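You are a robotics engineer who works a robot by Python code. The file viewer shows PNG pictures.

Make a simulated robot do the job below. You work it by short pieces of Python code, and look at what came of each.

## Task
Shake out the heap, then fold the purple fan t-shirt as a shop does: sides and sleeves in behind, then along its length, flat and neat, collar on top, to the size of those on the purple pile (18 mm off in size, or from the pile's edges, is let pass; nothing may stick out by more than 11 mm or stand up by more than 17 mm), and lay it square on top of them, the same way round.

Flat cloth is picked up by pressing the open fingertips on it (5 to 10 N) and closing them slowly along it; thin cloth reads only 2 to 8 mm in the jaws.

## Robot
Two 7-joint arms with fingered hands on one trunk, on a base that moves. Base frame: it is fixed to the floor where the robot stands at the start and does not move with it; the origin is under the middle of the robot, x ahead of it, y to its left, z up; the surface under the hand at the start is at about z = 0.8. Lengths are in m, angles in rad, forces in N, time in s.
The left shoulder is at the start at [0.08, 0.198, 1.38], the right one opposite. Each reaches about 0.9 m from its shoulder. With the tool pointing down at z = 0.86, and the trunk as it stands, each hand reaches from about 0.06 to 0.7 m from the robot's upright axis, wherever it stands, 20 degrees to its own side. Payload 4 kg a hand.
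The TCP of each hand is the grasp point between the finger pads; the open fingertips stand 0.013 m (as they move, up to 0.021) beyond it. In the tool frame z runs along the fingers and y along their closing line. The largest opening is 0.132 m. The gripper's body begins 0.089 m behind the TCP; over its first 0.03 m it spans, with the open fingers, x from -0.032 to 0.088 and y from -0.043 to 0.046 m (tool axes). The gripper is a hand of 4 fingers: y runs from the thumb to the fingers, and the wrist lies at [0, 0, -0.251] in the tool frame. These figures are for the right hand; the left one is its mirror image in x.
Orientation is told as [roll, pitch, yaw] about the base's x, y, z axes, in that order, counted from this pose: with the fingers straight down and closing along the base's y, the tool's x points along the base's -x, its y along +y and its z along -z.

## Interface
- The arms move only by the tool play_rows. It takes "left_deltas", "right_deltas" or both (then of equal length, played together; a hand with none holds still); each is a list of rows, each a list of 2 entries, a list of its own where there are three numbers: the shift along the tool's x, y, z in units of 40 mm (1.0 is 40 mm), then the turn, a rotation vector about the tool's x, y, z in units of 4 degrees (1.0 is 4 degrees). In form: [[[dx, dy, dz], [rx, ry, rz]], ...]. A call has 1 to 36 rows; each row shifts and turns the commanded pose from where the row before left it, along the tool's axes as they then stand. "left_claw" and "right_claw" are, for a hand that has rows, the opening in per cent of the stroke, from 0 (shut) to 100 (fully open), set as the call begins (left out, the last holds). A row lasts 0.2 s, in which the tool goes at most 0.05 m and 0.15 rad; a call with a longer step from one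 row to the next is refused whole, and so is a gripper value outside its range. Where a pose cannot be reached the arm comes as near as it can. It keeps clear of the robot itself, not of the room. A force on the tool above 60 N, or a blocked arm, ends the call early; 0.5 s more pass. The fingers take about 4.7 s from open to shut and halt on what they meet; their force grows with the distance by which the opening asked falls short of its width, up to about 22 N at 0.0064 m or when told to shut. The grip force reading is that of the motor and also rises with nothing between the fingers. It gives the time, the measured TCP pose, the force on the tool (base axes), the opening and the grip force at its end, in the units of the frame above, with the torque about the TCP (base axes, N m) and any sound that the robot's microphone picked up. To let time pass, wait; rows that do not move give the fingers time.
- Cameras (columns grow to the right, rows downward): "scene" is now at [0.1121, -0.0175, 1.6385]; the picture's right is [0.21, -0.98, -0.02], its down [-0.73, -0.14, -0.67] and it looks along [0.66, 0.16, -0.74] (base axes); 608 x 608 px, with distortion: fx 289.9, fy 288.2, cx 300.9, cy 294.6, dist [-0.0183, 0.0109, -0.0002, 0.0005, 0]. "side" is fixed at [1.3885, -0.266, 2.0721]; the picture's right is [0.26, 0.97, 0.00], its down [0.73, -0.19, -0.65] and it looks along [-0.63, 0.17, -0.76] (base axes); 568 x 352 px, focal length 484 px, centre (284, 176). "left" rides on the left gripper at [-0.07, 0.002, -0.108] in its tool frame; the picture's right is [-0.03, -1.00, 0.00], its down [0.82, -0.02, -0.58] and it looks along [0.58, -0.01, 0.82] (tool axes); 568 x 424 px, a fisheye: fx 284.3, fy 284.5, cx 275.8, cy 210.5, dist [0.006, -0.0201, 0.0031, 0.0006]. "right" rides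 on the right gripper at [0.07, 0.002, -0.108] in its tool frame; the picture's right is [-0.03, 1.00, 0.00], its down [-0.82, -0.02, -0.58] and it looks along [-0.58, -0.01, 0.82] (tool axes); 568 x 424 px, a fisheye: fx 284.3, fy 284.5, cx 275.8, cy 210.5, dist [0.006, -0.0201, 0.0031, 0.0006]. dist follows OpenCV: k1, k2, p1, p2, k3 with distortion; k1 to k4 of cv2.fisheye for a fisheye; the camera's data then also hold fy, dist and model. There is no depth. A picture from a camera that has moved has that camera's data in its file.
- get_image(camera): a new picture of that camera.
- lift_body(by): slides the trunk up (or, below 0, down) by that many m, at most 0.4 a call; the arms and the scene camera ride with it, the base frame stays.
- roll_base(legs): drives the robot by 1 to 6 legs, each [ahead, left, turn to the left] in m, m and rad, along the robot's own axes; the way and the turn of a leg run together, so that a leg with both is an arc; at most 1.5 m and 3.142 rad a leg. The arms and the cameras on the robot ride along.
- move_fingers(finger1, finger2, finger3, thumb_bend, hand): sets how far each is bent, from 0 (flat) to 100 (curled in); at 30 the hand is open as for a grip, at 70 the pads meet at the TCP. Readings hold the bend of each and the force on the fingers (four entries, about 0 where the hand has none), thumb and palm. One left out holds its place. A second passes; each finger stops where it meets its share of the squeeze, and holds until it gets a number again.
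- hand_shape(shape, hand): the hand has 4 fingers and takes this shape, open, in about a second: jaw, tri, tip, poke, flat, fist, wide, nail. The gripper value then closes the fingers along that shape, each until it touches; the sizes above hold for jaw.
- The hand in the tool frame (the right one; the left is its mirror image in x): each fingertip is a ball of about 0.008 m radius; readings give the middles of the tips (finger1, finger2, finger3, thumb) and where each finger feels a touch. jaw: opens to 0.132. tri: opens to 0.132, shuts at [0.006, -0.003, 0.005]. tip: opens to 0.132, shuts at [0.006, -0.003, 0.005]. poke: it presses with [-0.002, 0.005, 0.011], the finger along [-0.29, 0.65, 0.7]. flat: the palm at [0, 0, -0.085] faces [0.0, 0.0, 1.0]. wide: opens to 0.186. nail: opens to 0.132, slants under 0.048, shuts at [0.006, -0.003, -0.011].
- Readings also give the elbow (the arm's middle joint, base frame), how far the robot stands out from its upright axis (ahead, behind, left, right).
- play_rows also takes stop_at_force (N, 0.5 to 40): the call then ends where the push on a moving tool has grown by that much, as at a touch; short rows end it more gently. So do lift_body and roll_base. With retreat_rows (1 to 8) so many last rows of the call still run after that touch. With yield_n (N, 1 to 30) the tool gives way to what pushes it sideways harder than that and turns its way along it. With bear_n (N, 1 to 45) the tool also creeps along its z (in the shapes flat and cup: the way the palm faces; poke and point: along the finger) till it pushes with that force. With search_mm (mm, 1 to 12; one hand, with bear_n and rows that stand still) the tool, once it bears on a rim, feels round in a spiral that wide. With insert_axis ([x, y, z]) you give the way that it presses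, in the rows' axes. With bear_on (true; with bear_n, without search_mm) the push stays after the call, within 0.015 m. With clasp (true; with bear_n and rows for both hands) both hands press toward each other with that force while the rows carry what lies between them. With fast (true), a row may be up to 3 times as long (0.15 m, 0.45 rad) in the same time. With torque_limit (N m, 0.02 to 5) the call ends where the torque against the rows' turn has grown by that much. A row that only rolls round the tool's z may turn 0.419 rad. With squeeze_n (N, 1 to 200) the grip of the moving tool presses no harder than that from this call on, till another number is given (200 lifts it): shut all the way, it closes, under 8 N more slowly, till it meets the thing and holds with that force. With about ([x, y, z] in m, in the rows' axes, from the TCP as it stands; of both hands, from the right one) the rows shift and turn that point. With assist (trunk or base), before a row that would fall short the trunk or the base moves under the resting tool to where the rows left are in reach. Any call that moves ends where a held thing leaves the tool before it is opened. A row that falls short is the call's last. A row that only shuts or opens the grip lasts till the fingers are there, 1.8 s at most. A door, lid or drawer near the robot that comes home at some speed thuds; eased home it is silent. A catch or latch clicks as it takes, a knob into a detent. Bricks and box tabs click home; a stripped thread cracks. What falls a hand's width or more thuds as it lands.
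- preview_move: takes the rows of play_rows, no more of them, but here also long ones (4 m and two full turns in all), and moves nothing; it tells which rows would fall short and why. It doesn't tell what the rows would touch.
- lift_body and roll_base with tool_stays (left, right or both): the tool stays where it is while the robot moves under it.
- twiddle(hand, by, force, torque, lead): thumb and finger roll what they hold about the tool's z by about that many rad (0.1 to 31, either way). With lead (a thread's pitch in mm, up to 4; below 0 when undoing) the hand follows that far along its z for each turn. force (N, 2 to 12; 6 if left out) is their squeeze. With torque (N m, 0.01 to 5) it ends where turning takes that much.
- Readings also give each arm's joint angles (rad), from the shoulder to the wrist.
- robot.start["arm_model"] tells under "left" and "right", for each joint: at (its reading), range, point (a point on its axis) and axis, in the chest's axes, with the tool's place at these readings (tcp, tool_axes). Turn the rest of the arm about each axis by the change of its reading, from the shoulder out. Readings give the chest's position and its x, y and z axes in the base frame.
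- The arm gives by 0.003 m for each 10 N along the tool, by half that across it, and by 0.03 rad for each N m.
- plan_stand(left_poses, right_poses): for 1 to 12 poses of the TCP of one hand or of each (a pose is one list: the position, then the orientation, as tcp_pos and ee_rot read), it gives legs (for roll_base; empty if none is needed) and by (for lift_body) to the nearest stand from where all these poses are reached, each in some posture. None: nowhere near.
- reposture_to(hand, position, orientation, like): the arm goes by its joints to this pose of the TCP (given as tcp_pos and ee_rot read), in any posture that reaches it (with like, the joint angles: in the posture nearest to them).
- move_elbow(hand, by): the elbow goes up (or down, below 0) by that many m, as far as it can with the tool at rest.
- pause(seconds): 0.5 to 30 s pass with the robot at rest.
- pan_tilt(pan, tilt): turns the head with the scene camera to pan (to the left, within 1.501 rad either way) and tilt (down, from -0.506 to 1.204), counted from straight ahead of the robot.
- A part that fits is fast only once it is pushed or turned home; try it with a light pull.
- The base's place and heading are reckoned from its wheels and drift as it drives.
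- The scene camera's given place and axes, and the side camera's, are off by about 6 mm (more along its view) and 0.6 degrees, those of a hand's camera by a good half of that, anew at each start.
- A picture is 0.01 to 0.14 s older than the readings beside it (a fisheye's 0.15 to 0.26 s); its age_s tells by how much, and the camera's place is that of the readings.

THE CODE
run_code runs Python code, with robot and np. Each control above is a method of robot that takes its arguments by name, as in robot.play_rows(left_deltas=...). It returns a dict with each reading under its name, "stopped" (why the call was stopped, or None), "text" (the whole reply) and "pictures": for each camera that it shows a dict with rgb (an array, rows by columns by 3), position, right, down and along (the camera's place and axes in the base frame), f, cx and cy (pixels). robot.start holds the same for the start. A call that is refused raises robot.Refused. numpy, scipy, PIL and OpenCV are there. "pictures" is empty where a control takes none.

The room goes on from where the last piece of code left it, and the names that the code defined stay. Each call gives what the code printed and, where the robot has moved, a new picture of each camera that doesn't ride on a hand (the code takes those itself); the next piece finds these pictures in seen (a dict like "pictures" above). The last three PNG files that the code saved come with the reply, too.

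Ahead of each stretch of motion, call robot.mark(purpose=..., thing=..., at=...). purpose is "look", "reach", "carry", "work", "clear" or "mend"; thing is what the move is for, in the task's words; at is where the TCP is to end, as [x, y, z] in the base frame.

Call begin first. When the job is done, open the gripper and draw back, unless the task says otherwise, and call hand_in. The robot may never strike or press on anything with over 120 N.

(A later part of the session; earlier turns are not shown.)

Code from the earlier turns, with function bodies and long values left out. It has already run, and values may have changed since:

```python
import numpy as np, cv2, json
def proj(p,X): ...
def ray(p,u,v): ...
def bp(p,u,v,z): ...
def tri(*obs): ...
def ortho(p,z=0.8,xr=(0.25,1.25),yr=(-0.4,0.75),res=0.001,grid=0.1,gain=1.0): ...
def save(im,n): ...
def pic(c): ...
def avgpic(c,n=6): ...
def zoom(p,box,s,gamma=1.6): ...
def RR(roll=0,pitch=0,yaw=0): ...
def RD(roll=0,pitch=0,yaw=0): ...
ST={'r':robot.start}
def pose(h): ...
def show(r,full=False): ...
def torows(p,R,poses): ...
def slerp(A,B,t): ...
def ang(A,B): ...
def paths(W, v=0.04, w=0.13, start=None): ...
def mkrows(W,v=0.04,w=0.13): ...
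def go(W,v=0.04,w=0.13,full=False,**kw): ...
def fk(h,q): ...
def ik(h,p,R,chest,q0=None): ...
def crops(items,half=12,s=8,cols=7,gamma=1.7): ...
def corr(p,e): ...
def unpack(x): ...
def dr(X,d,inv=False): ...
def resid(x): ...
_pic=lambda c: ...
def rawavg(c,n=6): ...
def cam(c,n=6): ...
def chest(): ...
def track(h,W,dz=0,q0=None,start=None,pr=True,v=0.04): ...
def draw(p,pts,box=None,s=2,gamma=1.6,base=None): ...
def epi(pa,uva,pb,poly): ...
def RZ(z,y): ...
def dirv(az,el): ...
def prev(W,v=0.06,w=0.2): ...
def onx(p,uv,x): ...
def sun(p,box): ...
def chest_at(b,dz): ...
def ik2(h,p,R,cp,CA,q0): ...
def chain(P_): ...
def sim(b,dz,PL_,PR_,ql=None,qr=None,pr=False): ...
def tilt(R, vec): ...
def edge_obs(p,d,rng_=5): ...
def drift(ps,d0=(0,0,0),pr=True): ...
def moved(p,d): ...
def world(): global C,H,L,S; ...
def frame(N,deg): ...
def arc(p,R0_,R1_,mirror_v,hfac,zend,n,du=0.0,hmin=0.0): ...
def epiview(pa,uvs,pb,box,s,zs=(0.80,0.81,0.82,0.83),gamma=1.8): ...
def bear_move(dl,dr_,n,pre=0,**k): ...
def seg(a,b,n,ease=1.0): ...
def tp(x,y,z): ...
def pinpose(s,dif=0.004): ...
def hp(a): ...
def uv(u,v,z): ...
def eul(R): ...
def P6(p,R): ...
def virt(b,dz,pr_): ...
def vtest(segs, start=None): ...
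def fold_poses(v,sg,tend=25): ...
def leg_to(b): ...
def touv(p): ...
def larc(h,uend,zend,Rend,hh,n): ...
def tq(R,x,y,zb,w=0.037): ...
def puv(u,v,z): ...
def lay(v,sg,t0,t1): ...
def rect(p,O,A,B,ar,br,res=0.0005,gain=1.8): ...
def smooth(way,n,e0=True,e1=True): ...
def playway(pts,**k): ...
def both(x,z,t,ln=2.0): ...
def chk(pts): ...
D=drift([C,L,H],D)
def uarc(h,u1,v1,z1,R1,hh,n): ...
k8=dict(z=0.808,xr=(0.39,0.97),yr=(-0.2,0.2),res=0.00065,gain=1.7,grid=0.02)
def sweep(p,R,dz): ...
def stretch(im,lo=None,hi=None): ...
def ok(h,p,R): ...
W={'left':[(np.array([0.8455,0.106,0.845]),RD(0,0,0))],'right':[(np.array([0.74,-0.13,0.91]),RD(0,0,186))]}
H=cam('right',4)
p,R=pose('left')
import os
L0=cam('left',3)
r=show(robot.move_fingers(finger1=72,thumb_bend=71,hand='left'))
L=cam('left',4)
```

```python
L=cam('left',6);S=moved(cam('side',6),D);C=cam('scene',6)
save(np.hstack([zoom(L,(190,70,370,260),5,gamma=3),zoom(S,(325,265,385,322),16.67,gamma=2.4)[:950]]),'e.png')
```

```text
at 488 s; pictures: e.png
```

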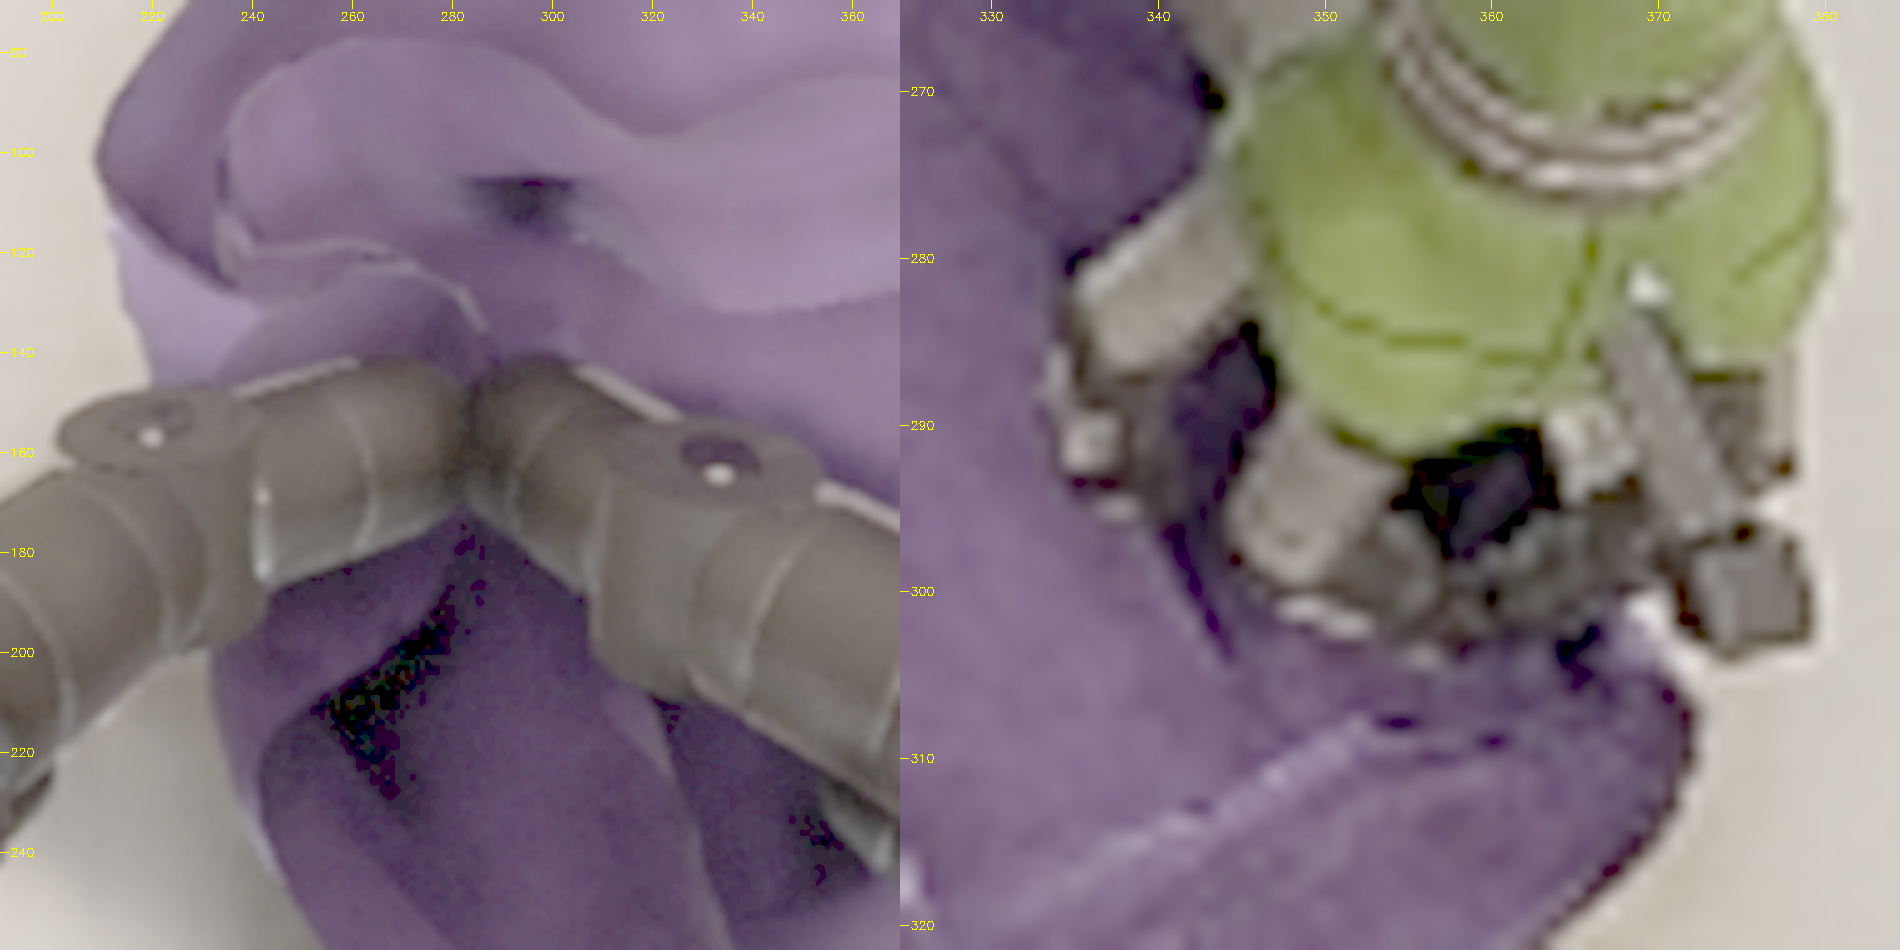

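```python
robot.mark(purpose='mend',thing='purple fan t-shirt: left hem corner drawn in',at=[0.9,0.05,0.823])
r=go({'left':[(np.array([0.863,0.083,0.8235]),RD(0,0,0))]},v=0.006)
L=cam('left',2);L=cam('left',4);S=moved(cam('side',6),D);C=cam('scene',6)
save(np.hstack([zoom(L,(150,20,450,300),3.4,gamma=2.6)[:950],zoom(S,(315,262,385,332),13.6,gamma=2.4)[:950]]),'f.png')
```

```text
t 489.4 stopped None
  left [0.8635, 0.0828, 0.8236] [0.1, 0.2, 0.2] F [-0.3, -0.2, 0.9] w 0.0 g 0.0 ff [0.1, 0.1, 0.0, 0.0, 0.0, 0.1] q [-0.304, 0.536, 0.552, 0.419, 2.592, 1.815, -1.838]
  right [0.7414, -0.1308, 0.9097] [0.1, 0.0, -173.7] F [-5.5, -7.9, -0.6] w 0.0464 g 0.0 ff [0.1, 0.0, 0.0, 0.1, 0.1, 0.0] q [-0.047, -0.344, 1.337, 0.904, 2.183, 2.431, -2.573]
at 490 s; pictures: scene, side, f.png
```

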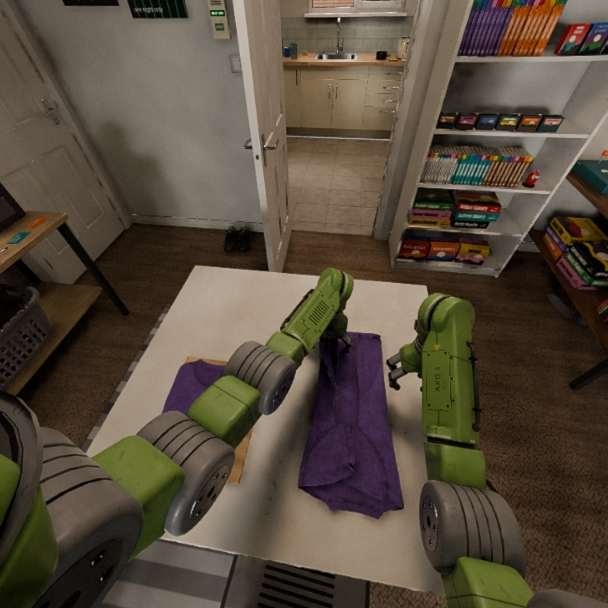

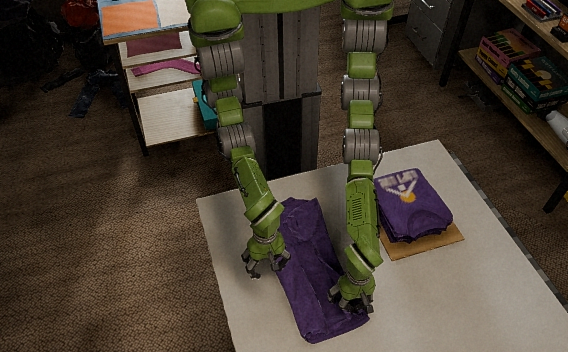

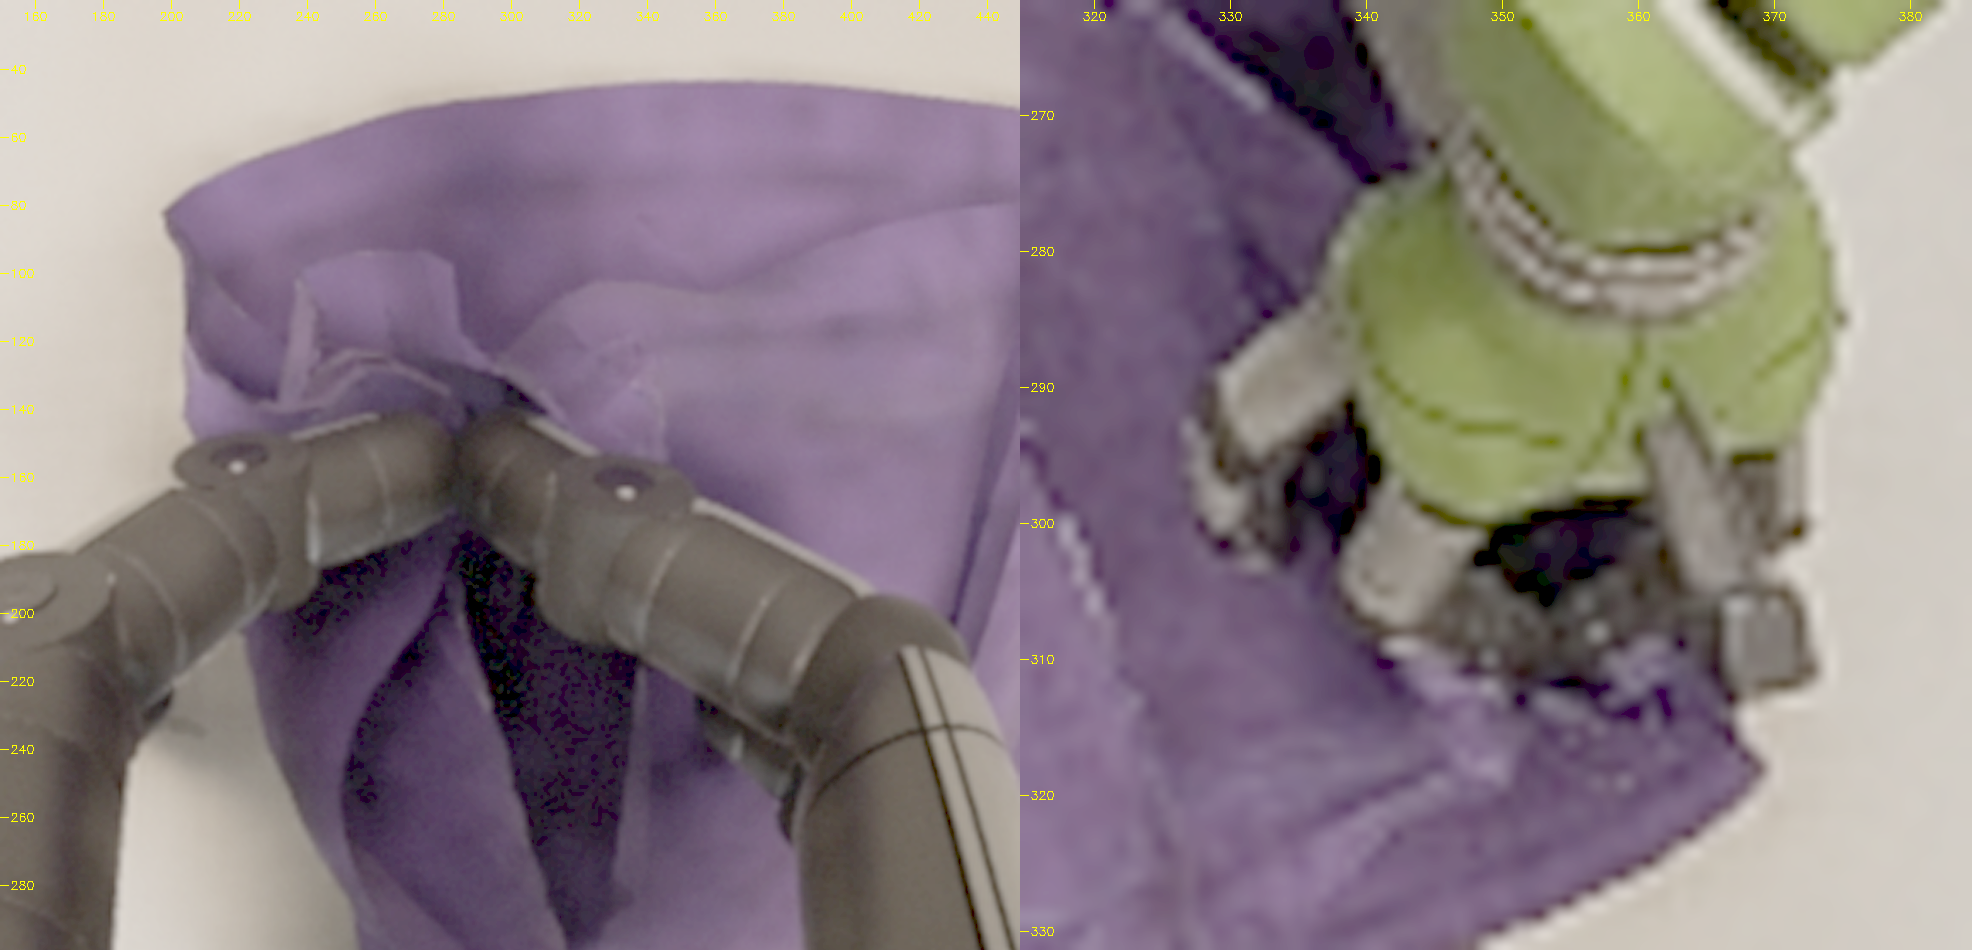

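```python
r=go({'left':[(np.array([0.868,0.081,0.845]),RD(0,0,0))]},v=0.006)
L=cam('left',2);L=cam('left',4);S=moved(cam('side',6),D);C=cam('scene',6)
save(np.hstack([zoom(L,(150,20,450,300),3.4,gamma=2.6)[:950],zoom(S,(315,262,385,332),13.6,gamma=2.4)[:950]]),'g.png')
```

```text
t 490.6 stopped stopped in row 4 (left hand): the held thing left the tool; the commanded pose is now the measured one
  left [0.8673, 0.0815, 0.8454] [-0.3, 0.0, -0.3] F [0.3, -1.1, 0.2] w 0.0 g 0.0 ff [0.1, 0.0, 0.1, 0.0, 0.0, 0.0] q [-0.3, 0.522, 0.611, 0.422, 2.569, 1.876, -1.876]
  right [0.7412, -0.1307, 0.9098] [0.1, 0.0, -173.7] F [-5.6, -7.5, 0.0] w 0.0464 g 0.1 ff [0.1, 0.1, 0.1, 0.0, 0.0, 0.0] q [-0.047, -0.344, 1.337, 0.902, 2.183, 2.431, -2.573]
at 491 s; pictures: scene, side, g.png
```

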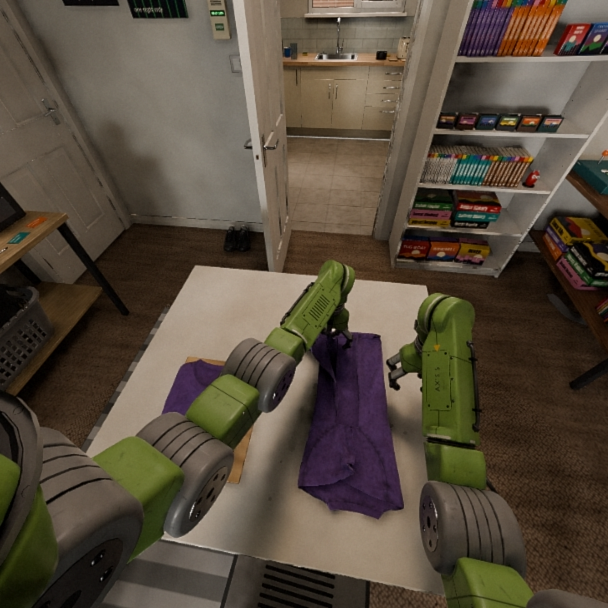

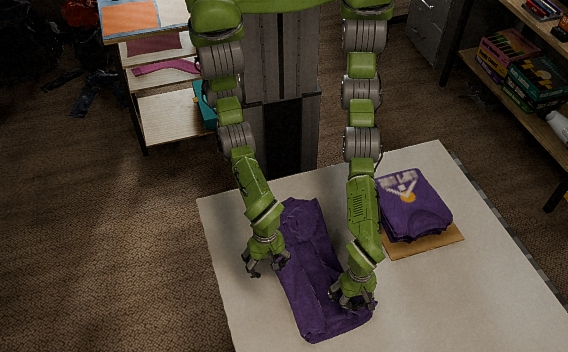

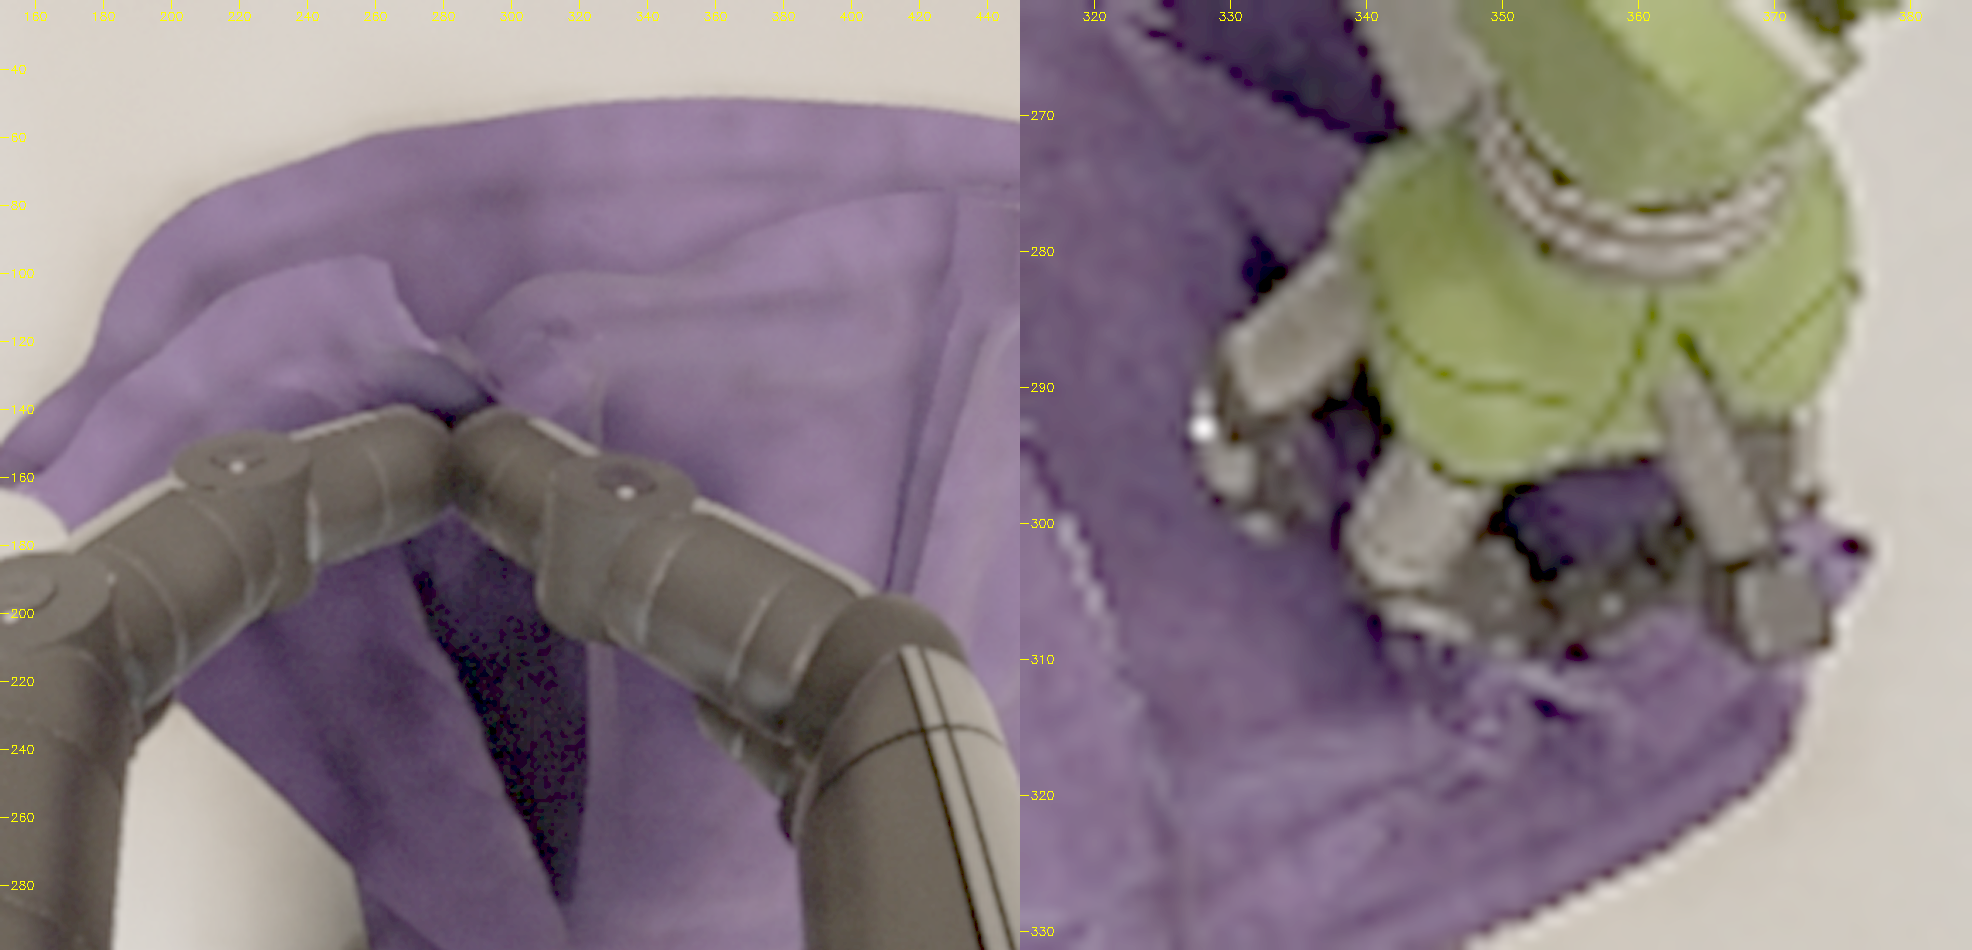

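```python
print(pose('left')[0],pose('right')[0],ST['r']['t'])
world();L=cam('left',6)
save(np.hstack([zoom(L,(0,0,568,424),1.7,gamma=2.2),zoom(H,(0,0,568,424),1.7,gamma=2.2)]),'h1.png')
k9=dict(z=0.808,xr=(0.70,0.98),yr=(-0.10,0.24),res=0.0004,gain=2.0,grid=0.02)
save(np.hstack([ortho(L,**k9),ortho(S,**k9)]),'h2.png')
```

```text
[0.8673 0.0815 0.8454] [ 0.7412 -0.1307  0.9098] 490.6
at 491 s; pictures: h1.png, h2.png
```

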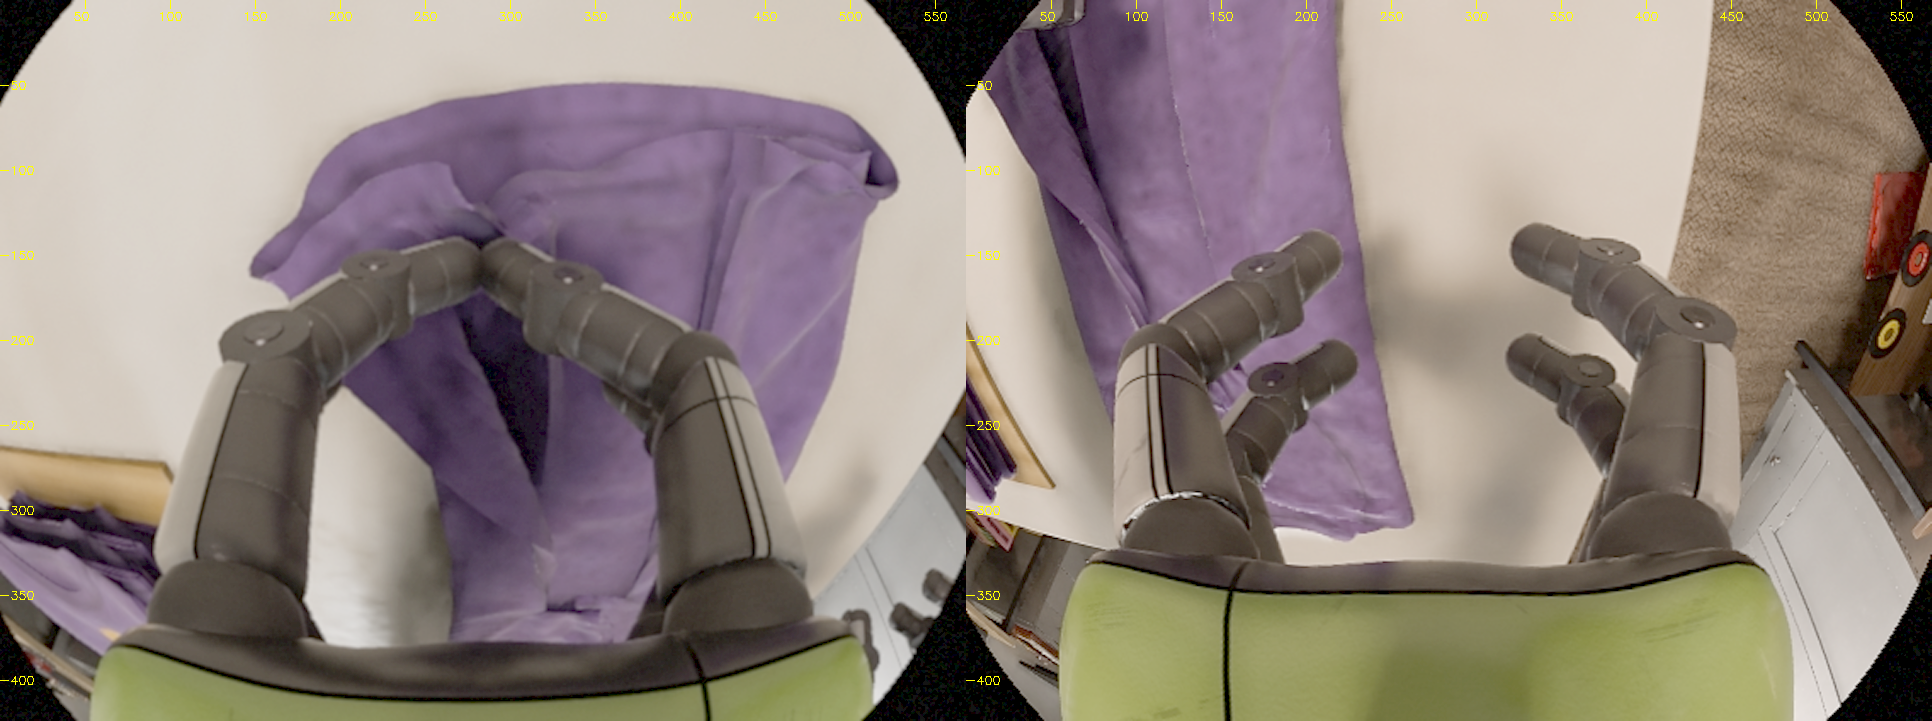

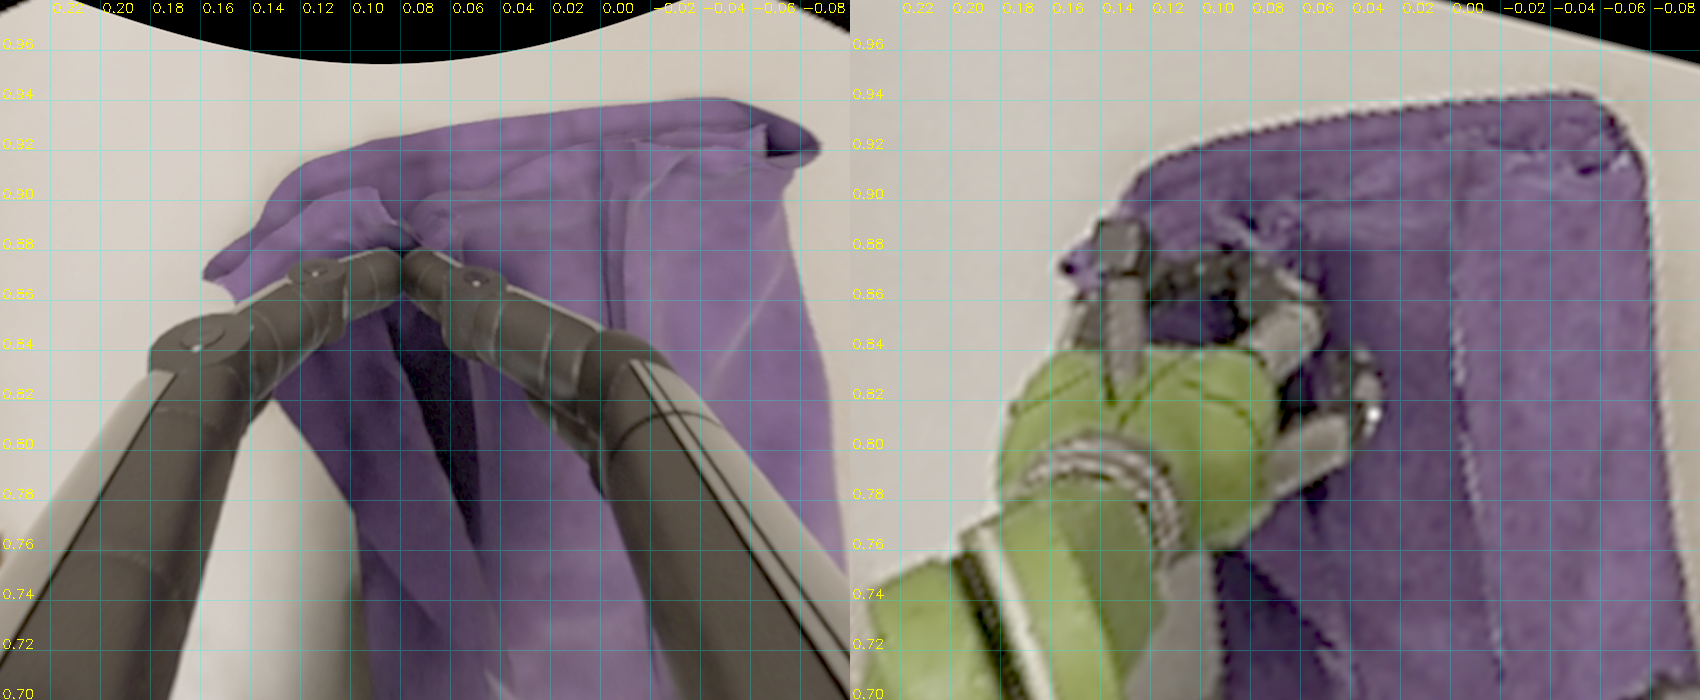

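```python
robot.mark(purpose='mend',thing='purple fan t-shirt: smooth the hem',at=[0.846,0.131,0.817])
W={'left':[(np.array([0.852,0.115,0.85]),RD(0,0,15)),(np.array([0.846,0.1325,0.836]),RD(0,0,29))],'right':[(np.array([0.86,-0.06,0.87]),RD(0,0,186)),(np.array([0.893,-0.043,0.84]),RD(0,0,186))]}
r=prev(W)
if 'every row' in r['text']: r=go(W,v=0.022,w=0.1,left_claw=0,right_claw=9)
world();L=cam('left',4)
for h in('left','right'):
    p,R=pose(h);print([(p+R@np.array(t)).round(4) for t in r[h+'_fingertips']])
save(np.hstack([zoom(L,(0,0,568,424),1.7,gamma=2.2),zoom(H,(0,0,568,424),1.7,gamma=2.2)]),'h1.png')
save(np.hstack([ortho(L,**k9),ortho(H,**k9)]),'h2.png')
```

```text
5 rows: ['every row is in reach']
t 494.0 stopped None
  left [0.8461, 0.1328, 0.8367] [-0.1, -0.2, 29.1] F [0.5, -1.2, 0.9] w 0.0 g 0.1 ff [0.1, 0.0, 0.1, 0.0, 0.1, 0.1] q [-0.223, 0.312, 0.724, 0.588, 2.515, 1.97, -1.487]
  right [0.8919, -0.0431, 0.8413] [0.1, 0.0, -174.2] F [-5.1, -7.3, -0.4] w 0.0121 g 0.1 ff [0.0, 0.0, 0.0, 0.1, 0.0, 0.1] q [-0.187, 0.597, 0.482, 0.483, 2.508, 1.899, -2.094]
[array([0.8578, 0.1471, 0.8294]), array([0.8251, 0.134 , 0.831 ]), array([0.8347, 0.116 , 0.8305]), array([0.8654, 0.1364, 0.8304])]
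[array([ 0.9114, -0.0546,  0.8365]), array([ 0.8747, -0.0573,  0.8365]), array([ 0.8725, -0.0307,  0.8365]), array([ 0.9085, -0.0268,  0.8368])]
at 495 s; pictures: scene, side, h1.png, h2.png
```

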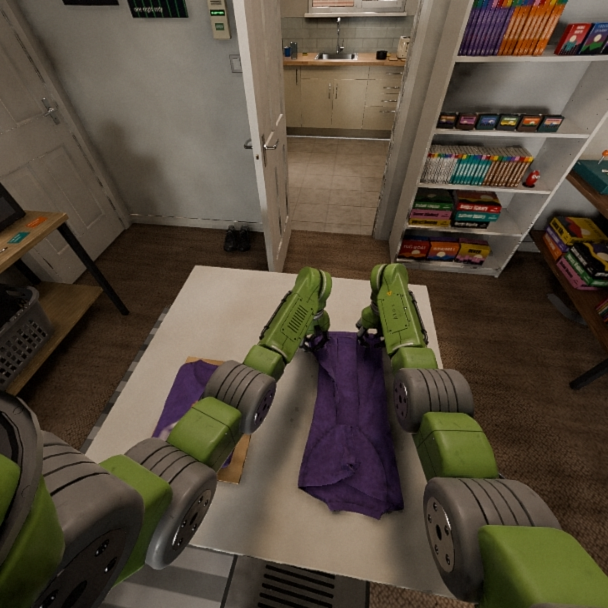

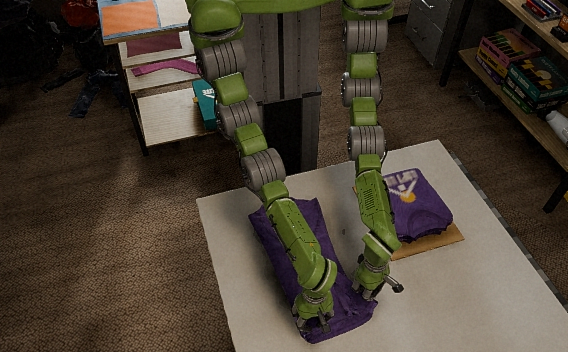

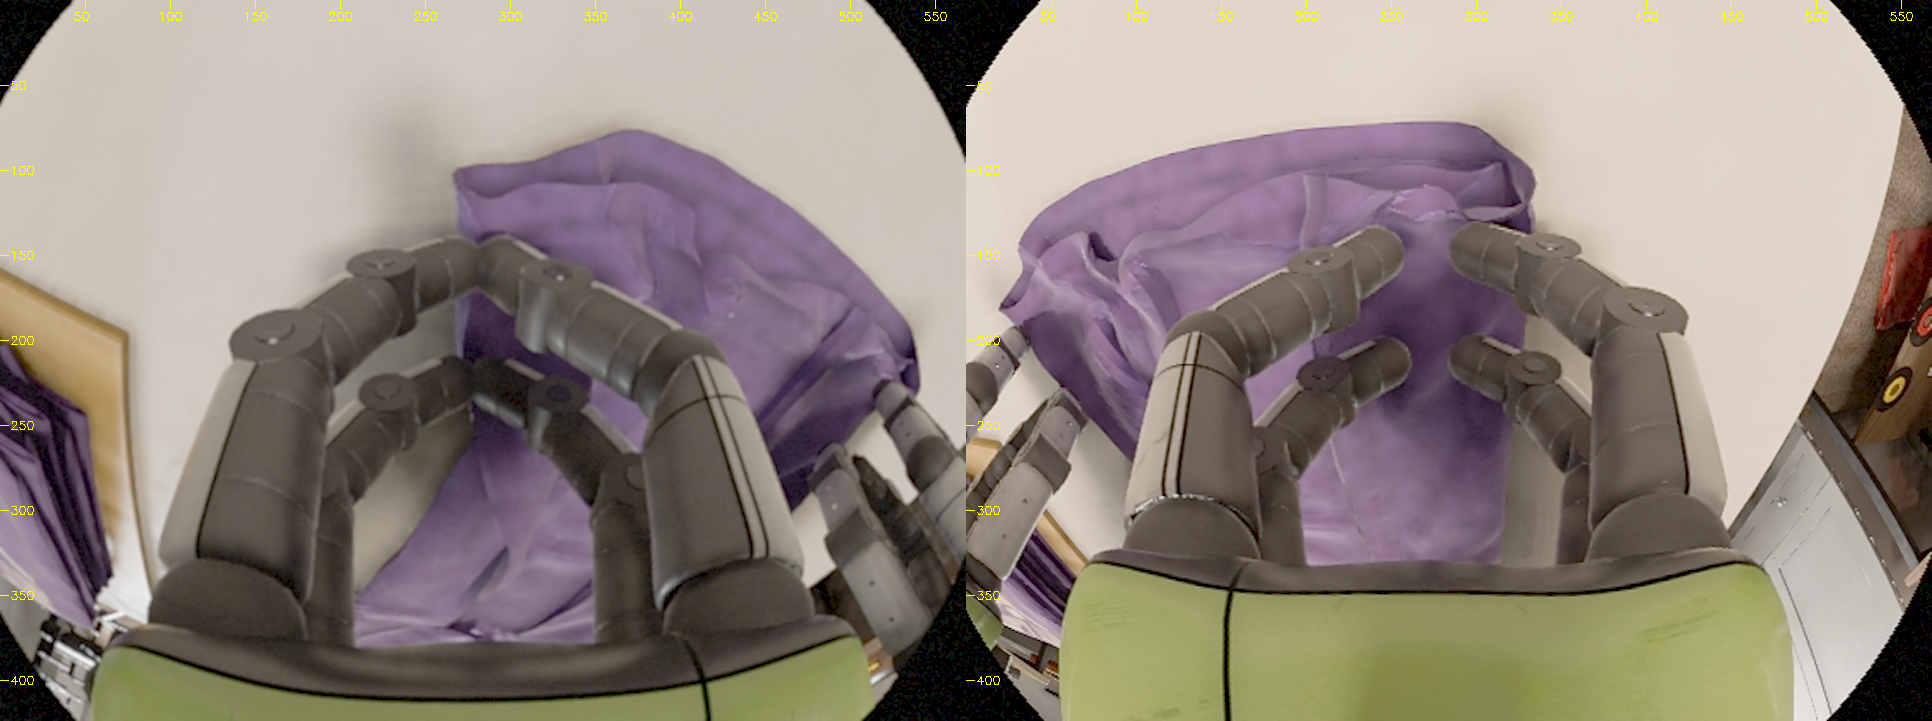

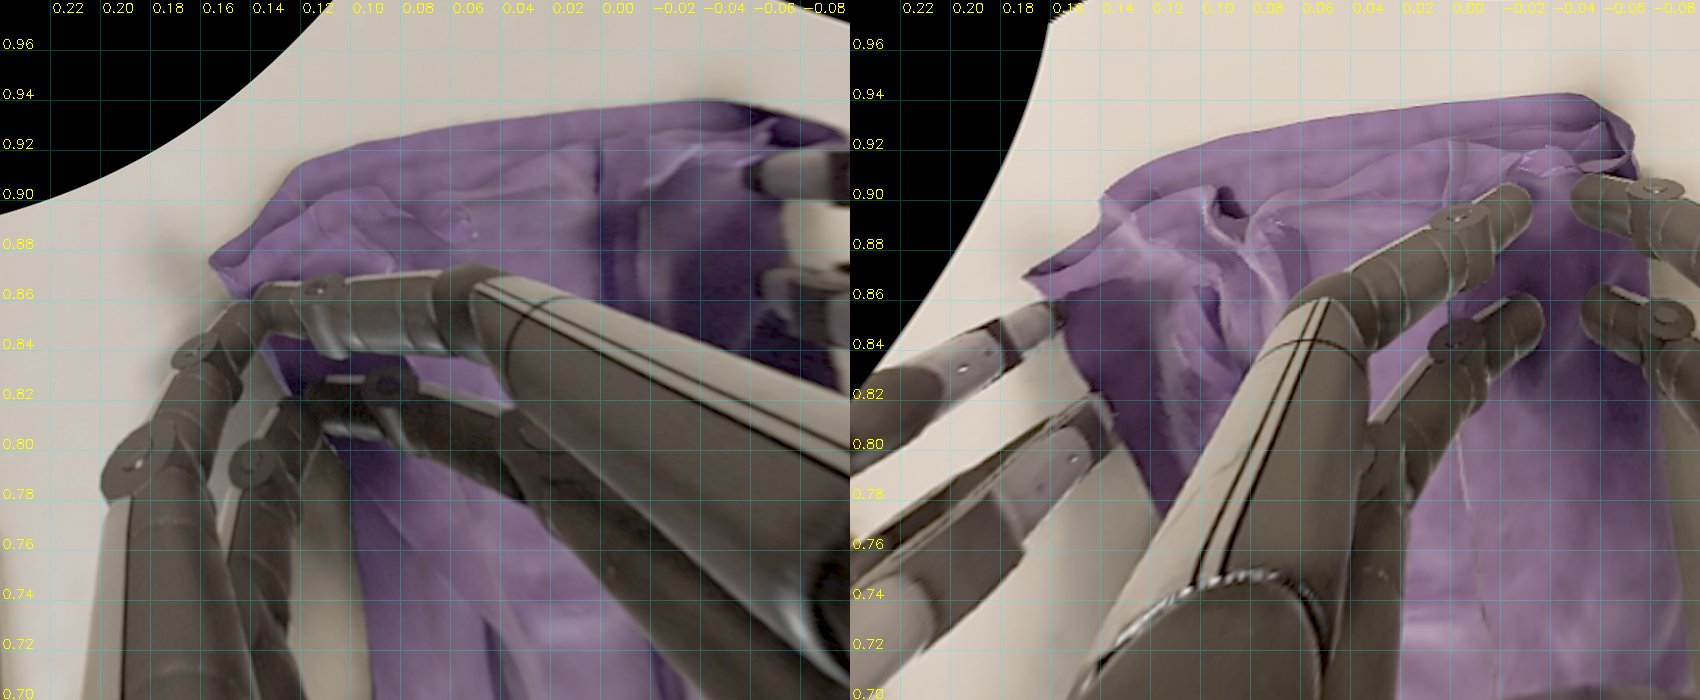

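```python
r=go({'left':[(np.array([0.8465,0.1365,0.8195]),RD(0,0,29))],'right':[(np.array([0.893,-0.043,0.823]),RD(0,0,186))]},v=0.008)
r=bear_move([0.033,0.017,0],[0.002,-0.007,0],8,pre=5,bear_n=3)
world();L=cam('left',4)
save(np.hstack([zoom(L,(0,0,568,424),1.7,gamma=2.2),zoom(H,(0,0,568,424),1.7,gamma=2.2)]),'h1.png')
save(np.hstack([ortho(L,**k9),ortho(H,**k9)]),'h2.png')
```

```text
t 496.2 stopped None
  left [0.8463, 0.136, 0.8197] [-0.1, -0.1, 29.1] F [-0.2, -0.7, 1.1] w 0.0 g 22.0 ff [0.1, 0.0, 0.0, 0.1, 0.1, 0.0] q [-0.218, 0.332, 0.672, 0.581, 2.545, 1.915, -1.464]
  right [0.8939, -0.0432, 0.8228] [0.0, 0.0, -173.7] F [-4.6, -7.8, 0.1] w 0.0121 g 0.1 ff [0.0, 0.1, 0.0, 0.1, 0.0, 0.1] q [-0.183, 0.642, 0.401, 0.461, 2.548, 1.819, -2.065]
t 499.3 stopped None
  left [0.8784, 0.1535, 0.8171] [-0.1, -0.1, 29.1] F [-1.9, -2.3, 2.3] w 0.0 g 22.0 ff [0.1, 0.0, 0.0, 0.0, 0.0, 0.0] q [-0.175, 0.525, 0.511, 0.475, 2.594, 1.815, -1.463]
  right [0.8963, -0.049, 0.8185] [0.0, 0.2, -173.7] F [-5.1, -5.8, 2.9] w 0.0124 g 0.0 ff [0.0, 0.0, 0.0, 0.1, 0.0, 0.0] q [-0.173, 0.661, 0.374, 0.452, 2.562, 1.792, -2.065]
at 499 s; pictures: scene, side, h1.png, h2.png
```

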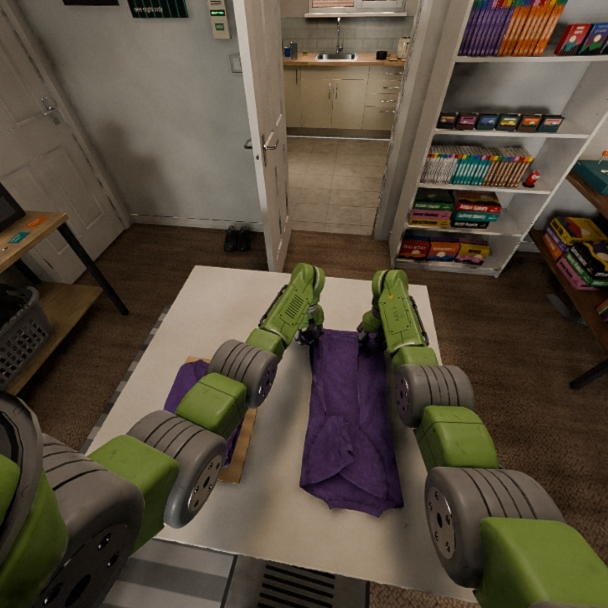

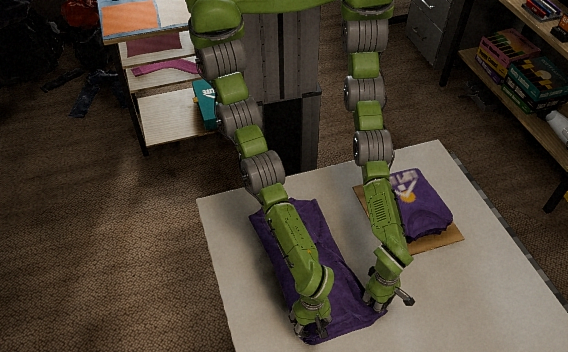

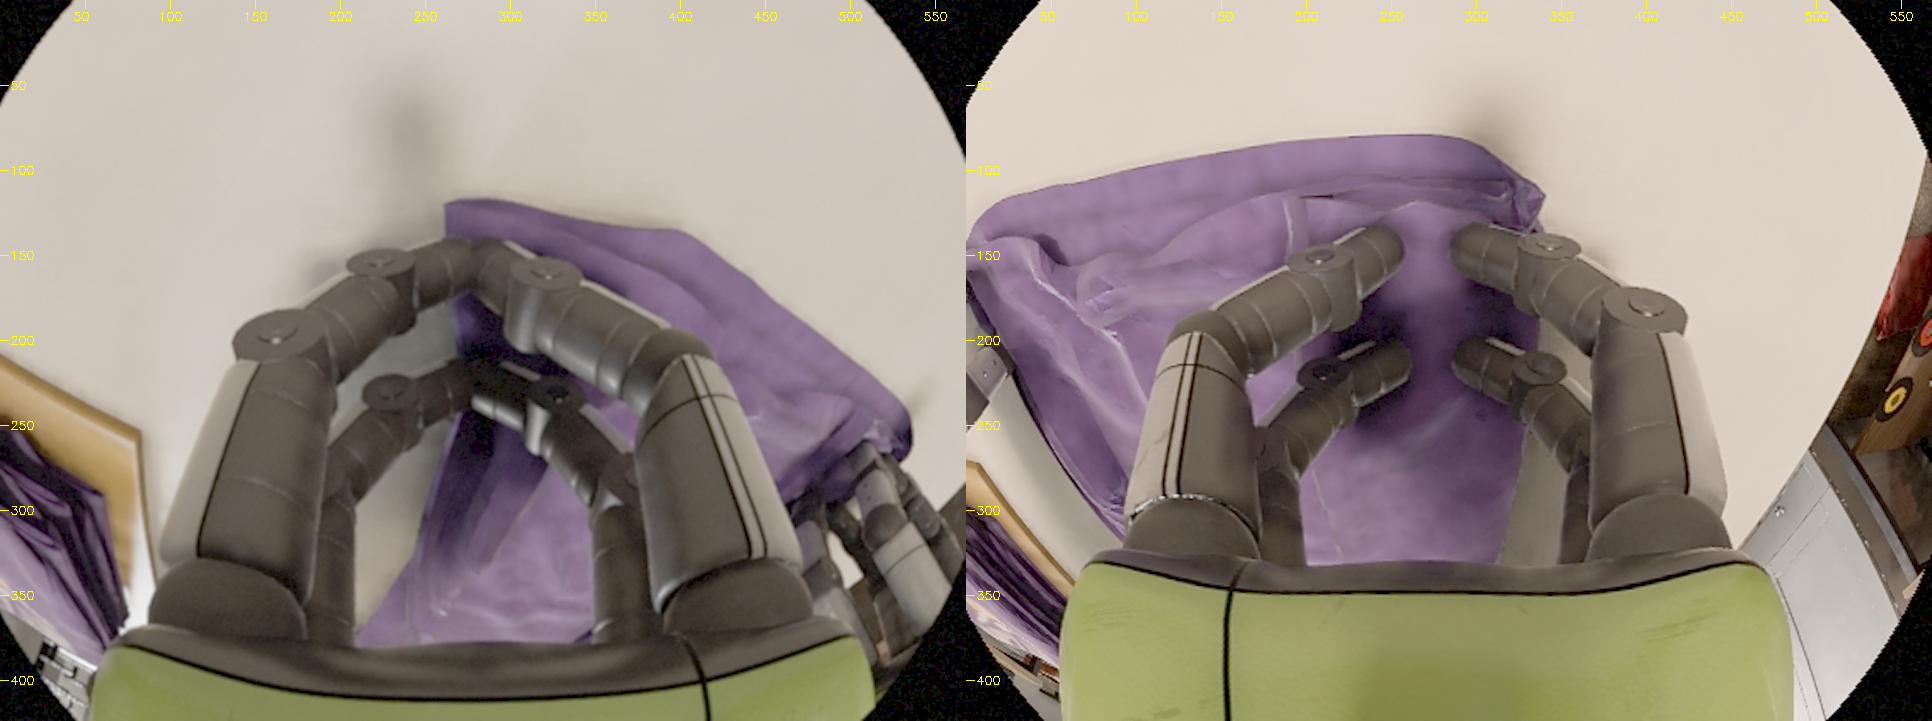

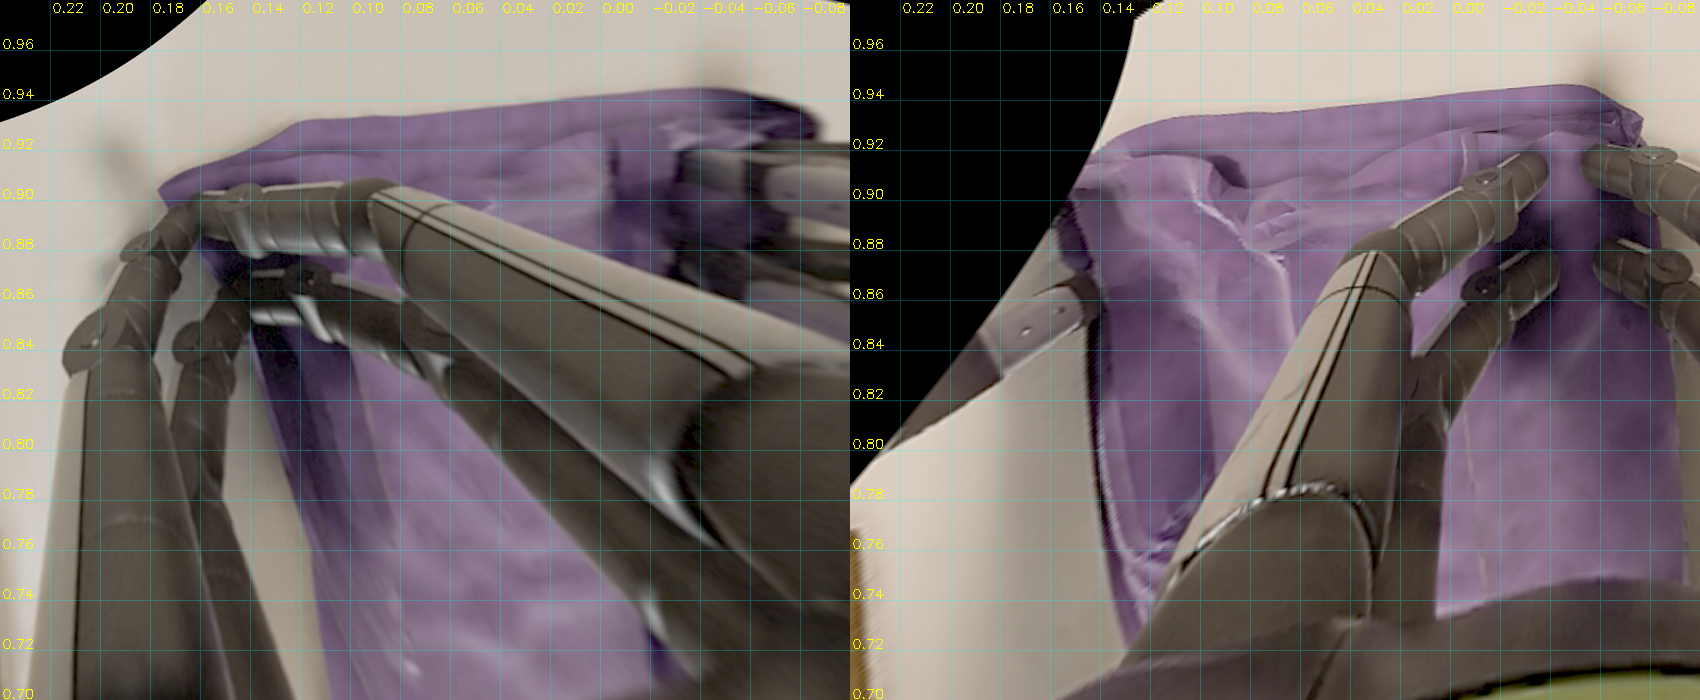

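```python
r=bear_move([0.002,0.012,0],[0.0,-0.002,0],4,pre=0,bear_n=3)
world();L=cam('left',4)
save(np.hstack([zoom(L,(230,70,568,330),3,gamma=2.2),zoom(H,(0,60,350,320),3,gamma=2.2)]),'h1.png')
save(np.hstack([ortho(C,**k8),ortho(S,**k8)]),'h2.png')
```

```text
t 500.6 stopped None
  left [0.881, 0.1656, 0.8171] [0.0, 0.1, 29.0] F [0.3, -3.3, 3.0] w 0.0 g 21.9 ff [0.0, 0.1, 0.1, 0.0, 0.0, 0.0] q [-0.15, 0.539, 0.501, 0.463, 2.597, 1.812, -1.485]
  right [0.8963, -0.0505, 0.8186] [0.0, 0.1, -173.7] F [-4.6, -5.1, 2.2] w 0.0115 g 0.1 ff [0.1, 0.1, 0.0, 0.1, 0.1, 0.1] q [-0.169, 0.661, 0.375, 0.452, 2.56, 1.794, -2.068]
at 501 s; pictures: scene, side, h2.png
```

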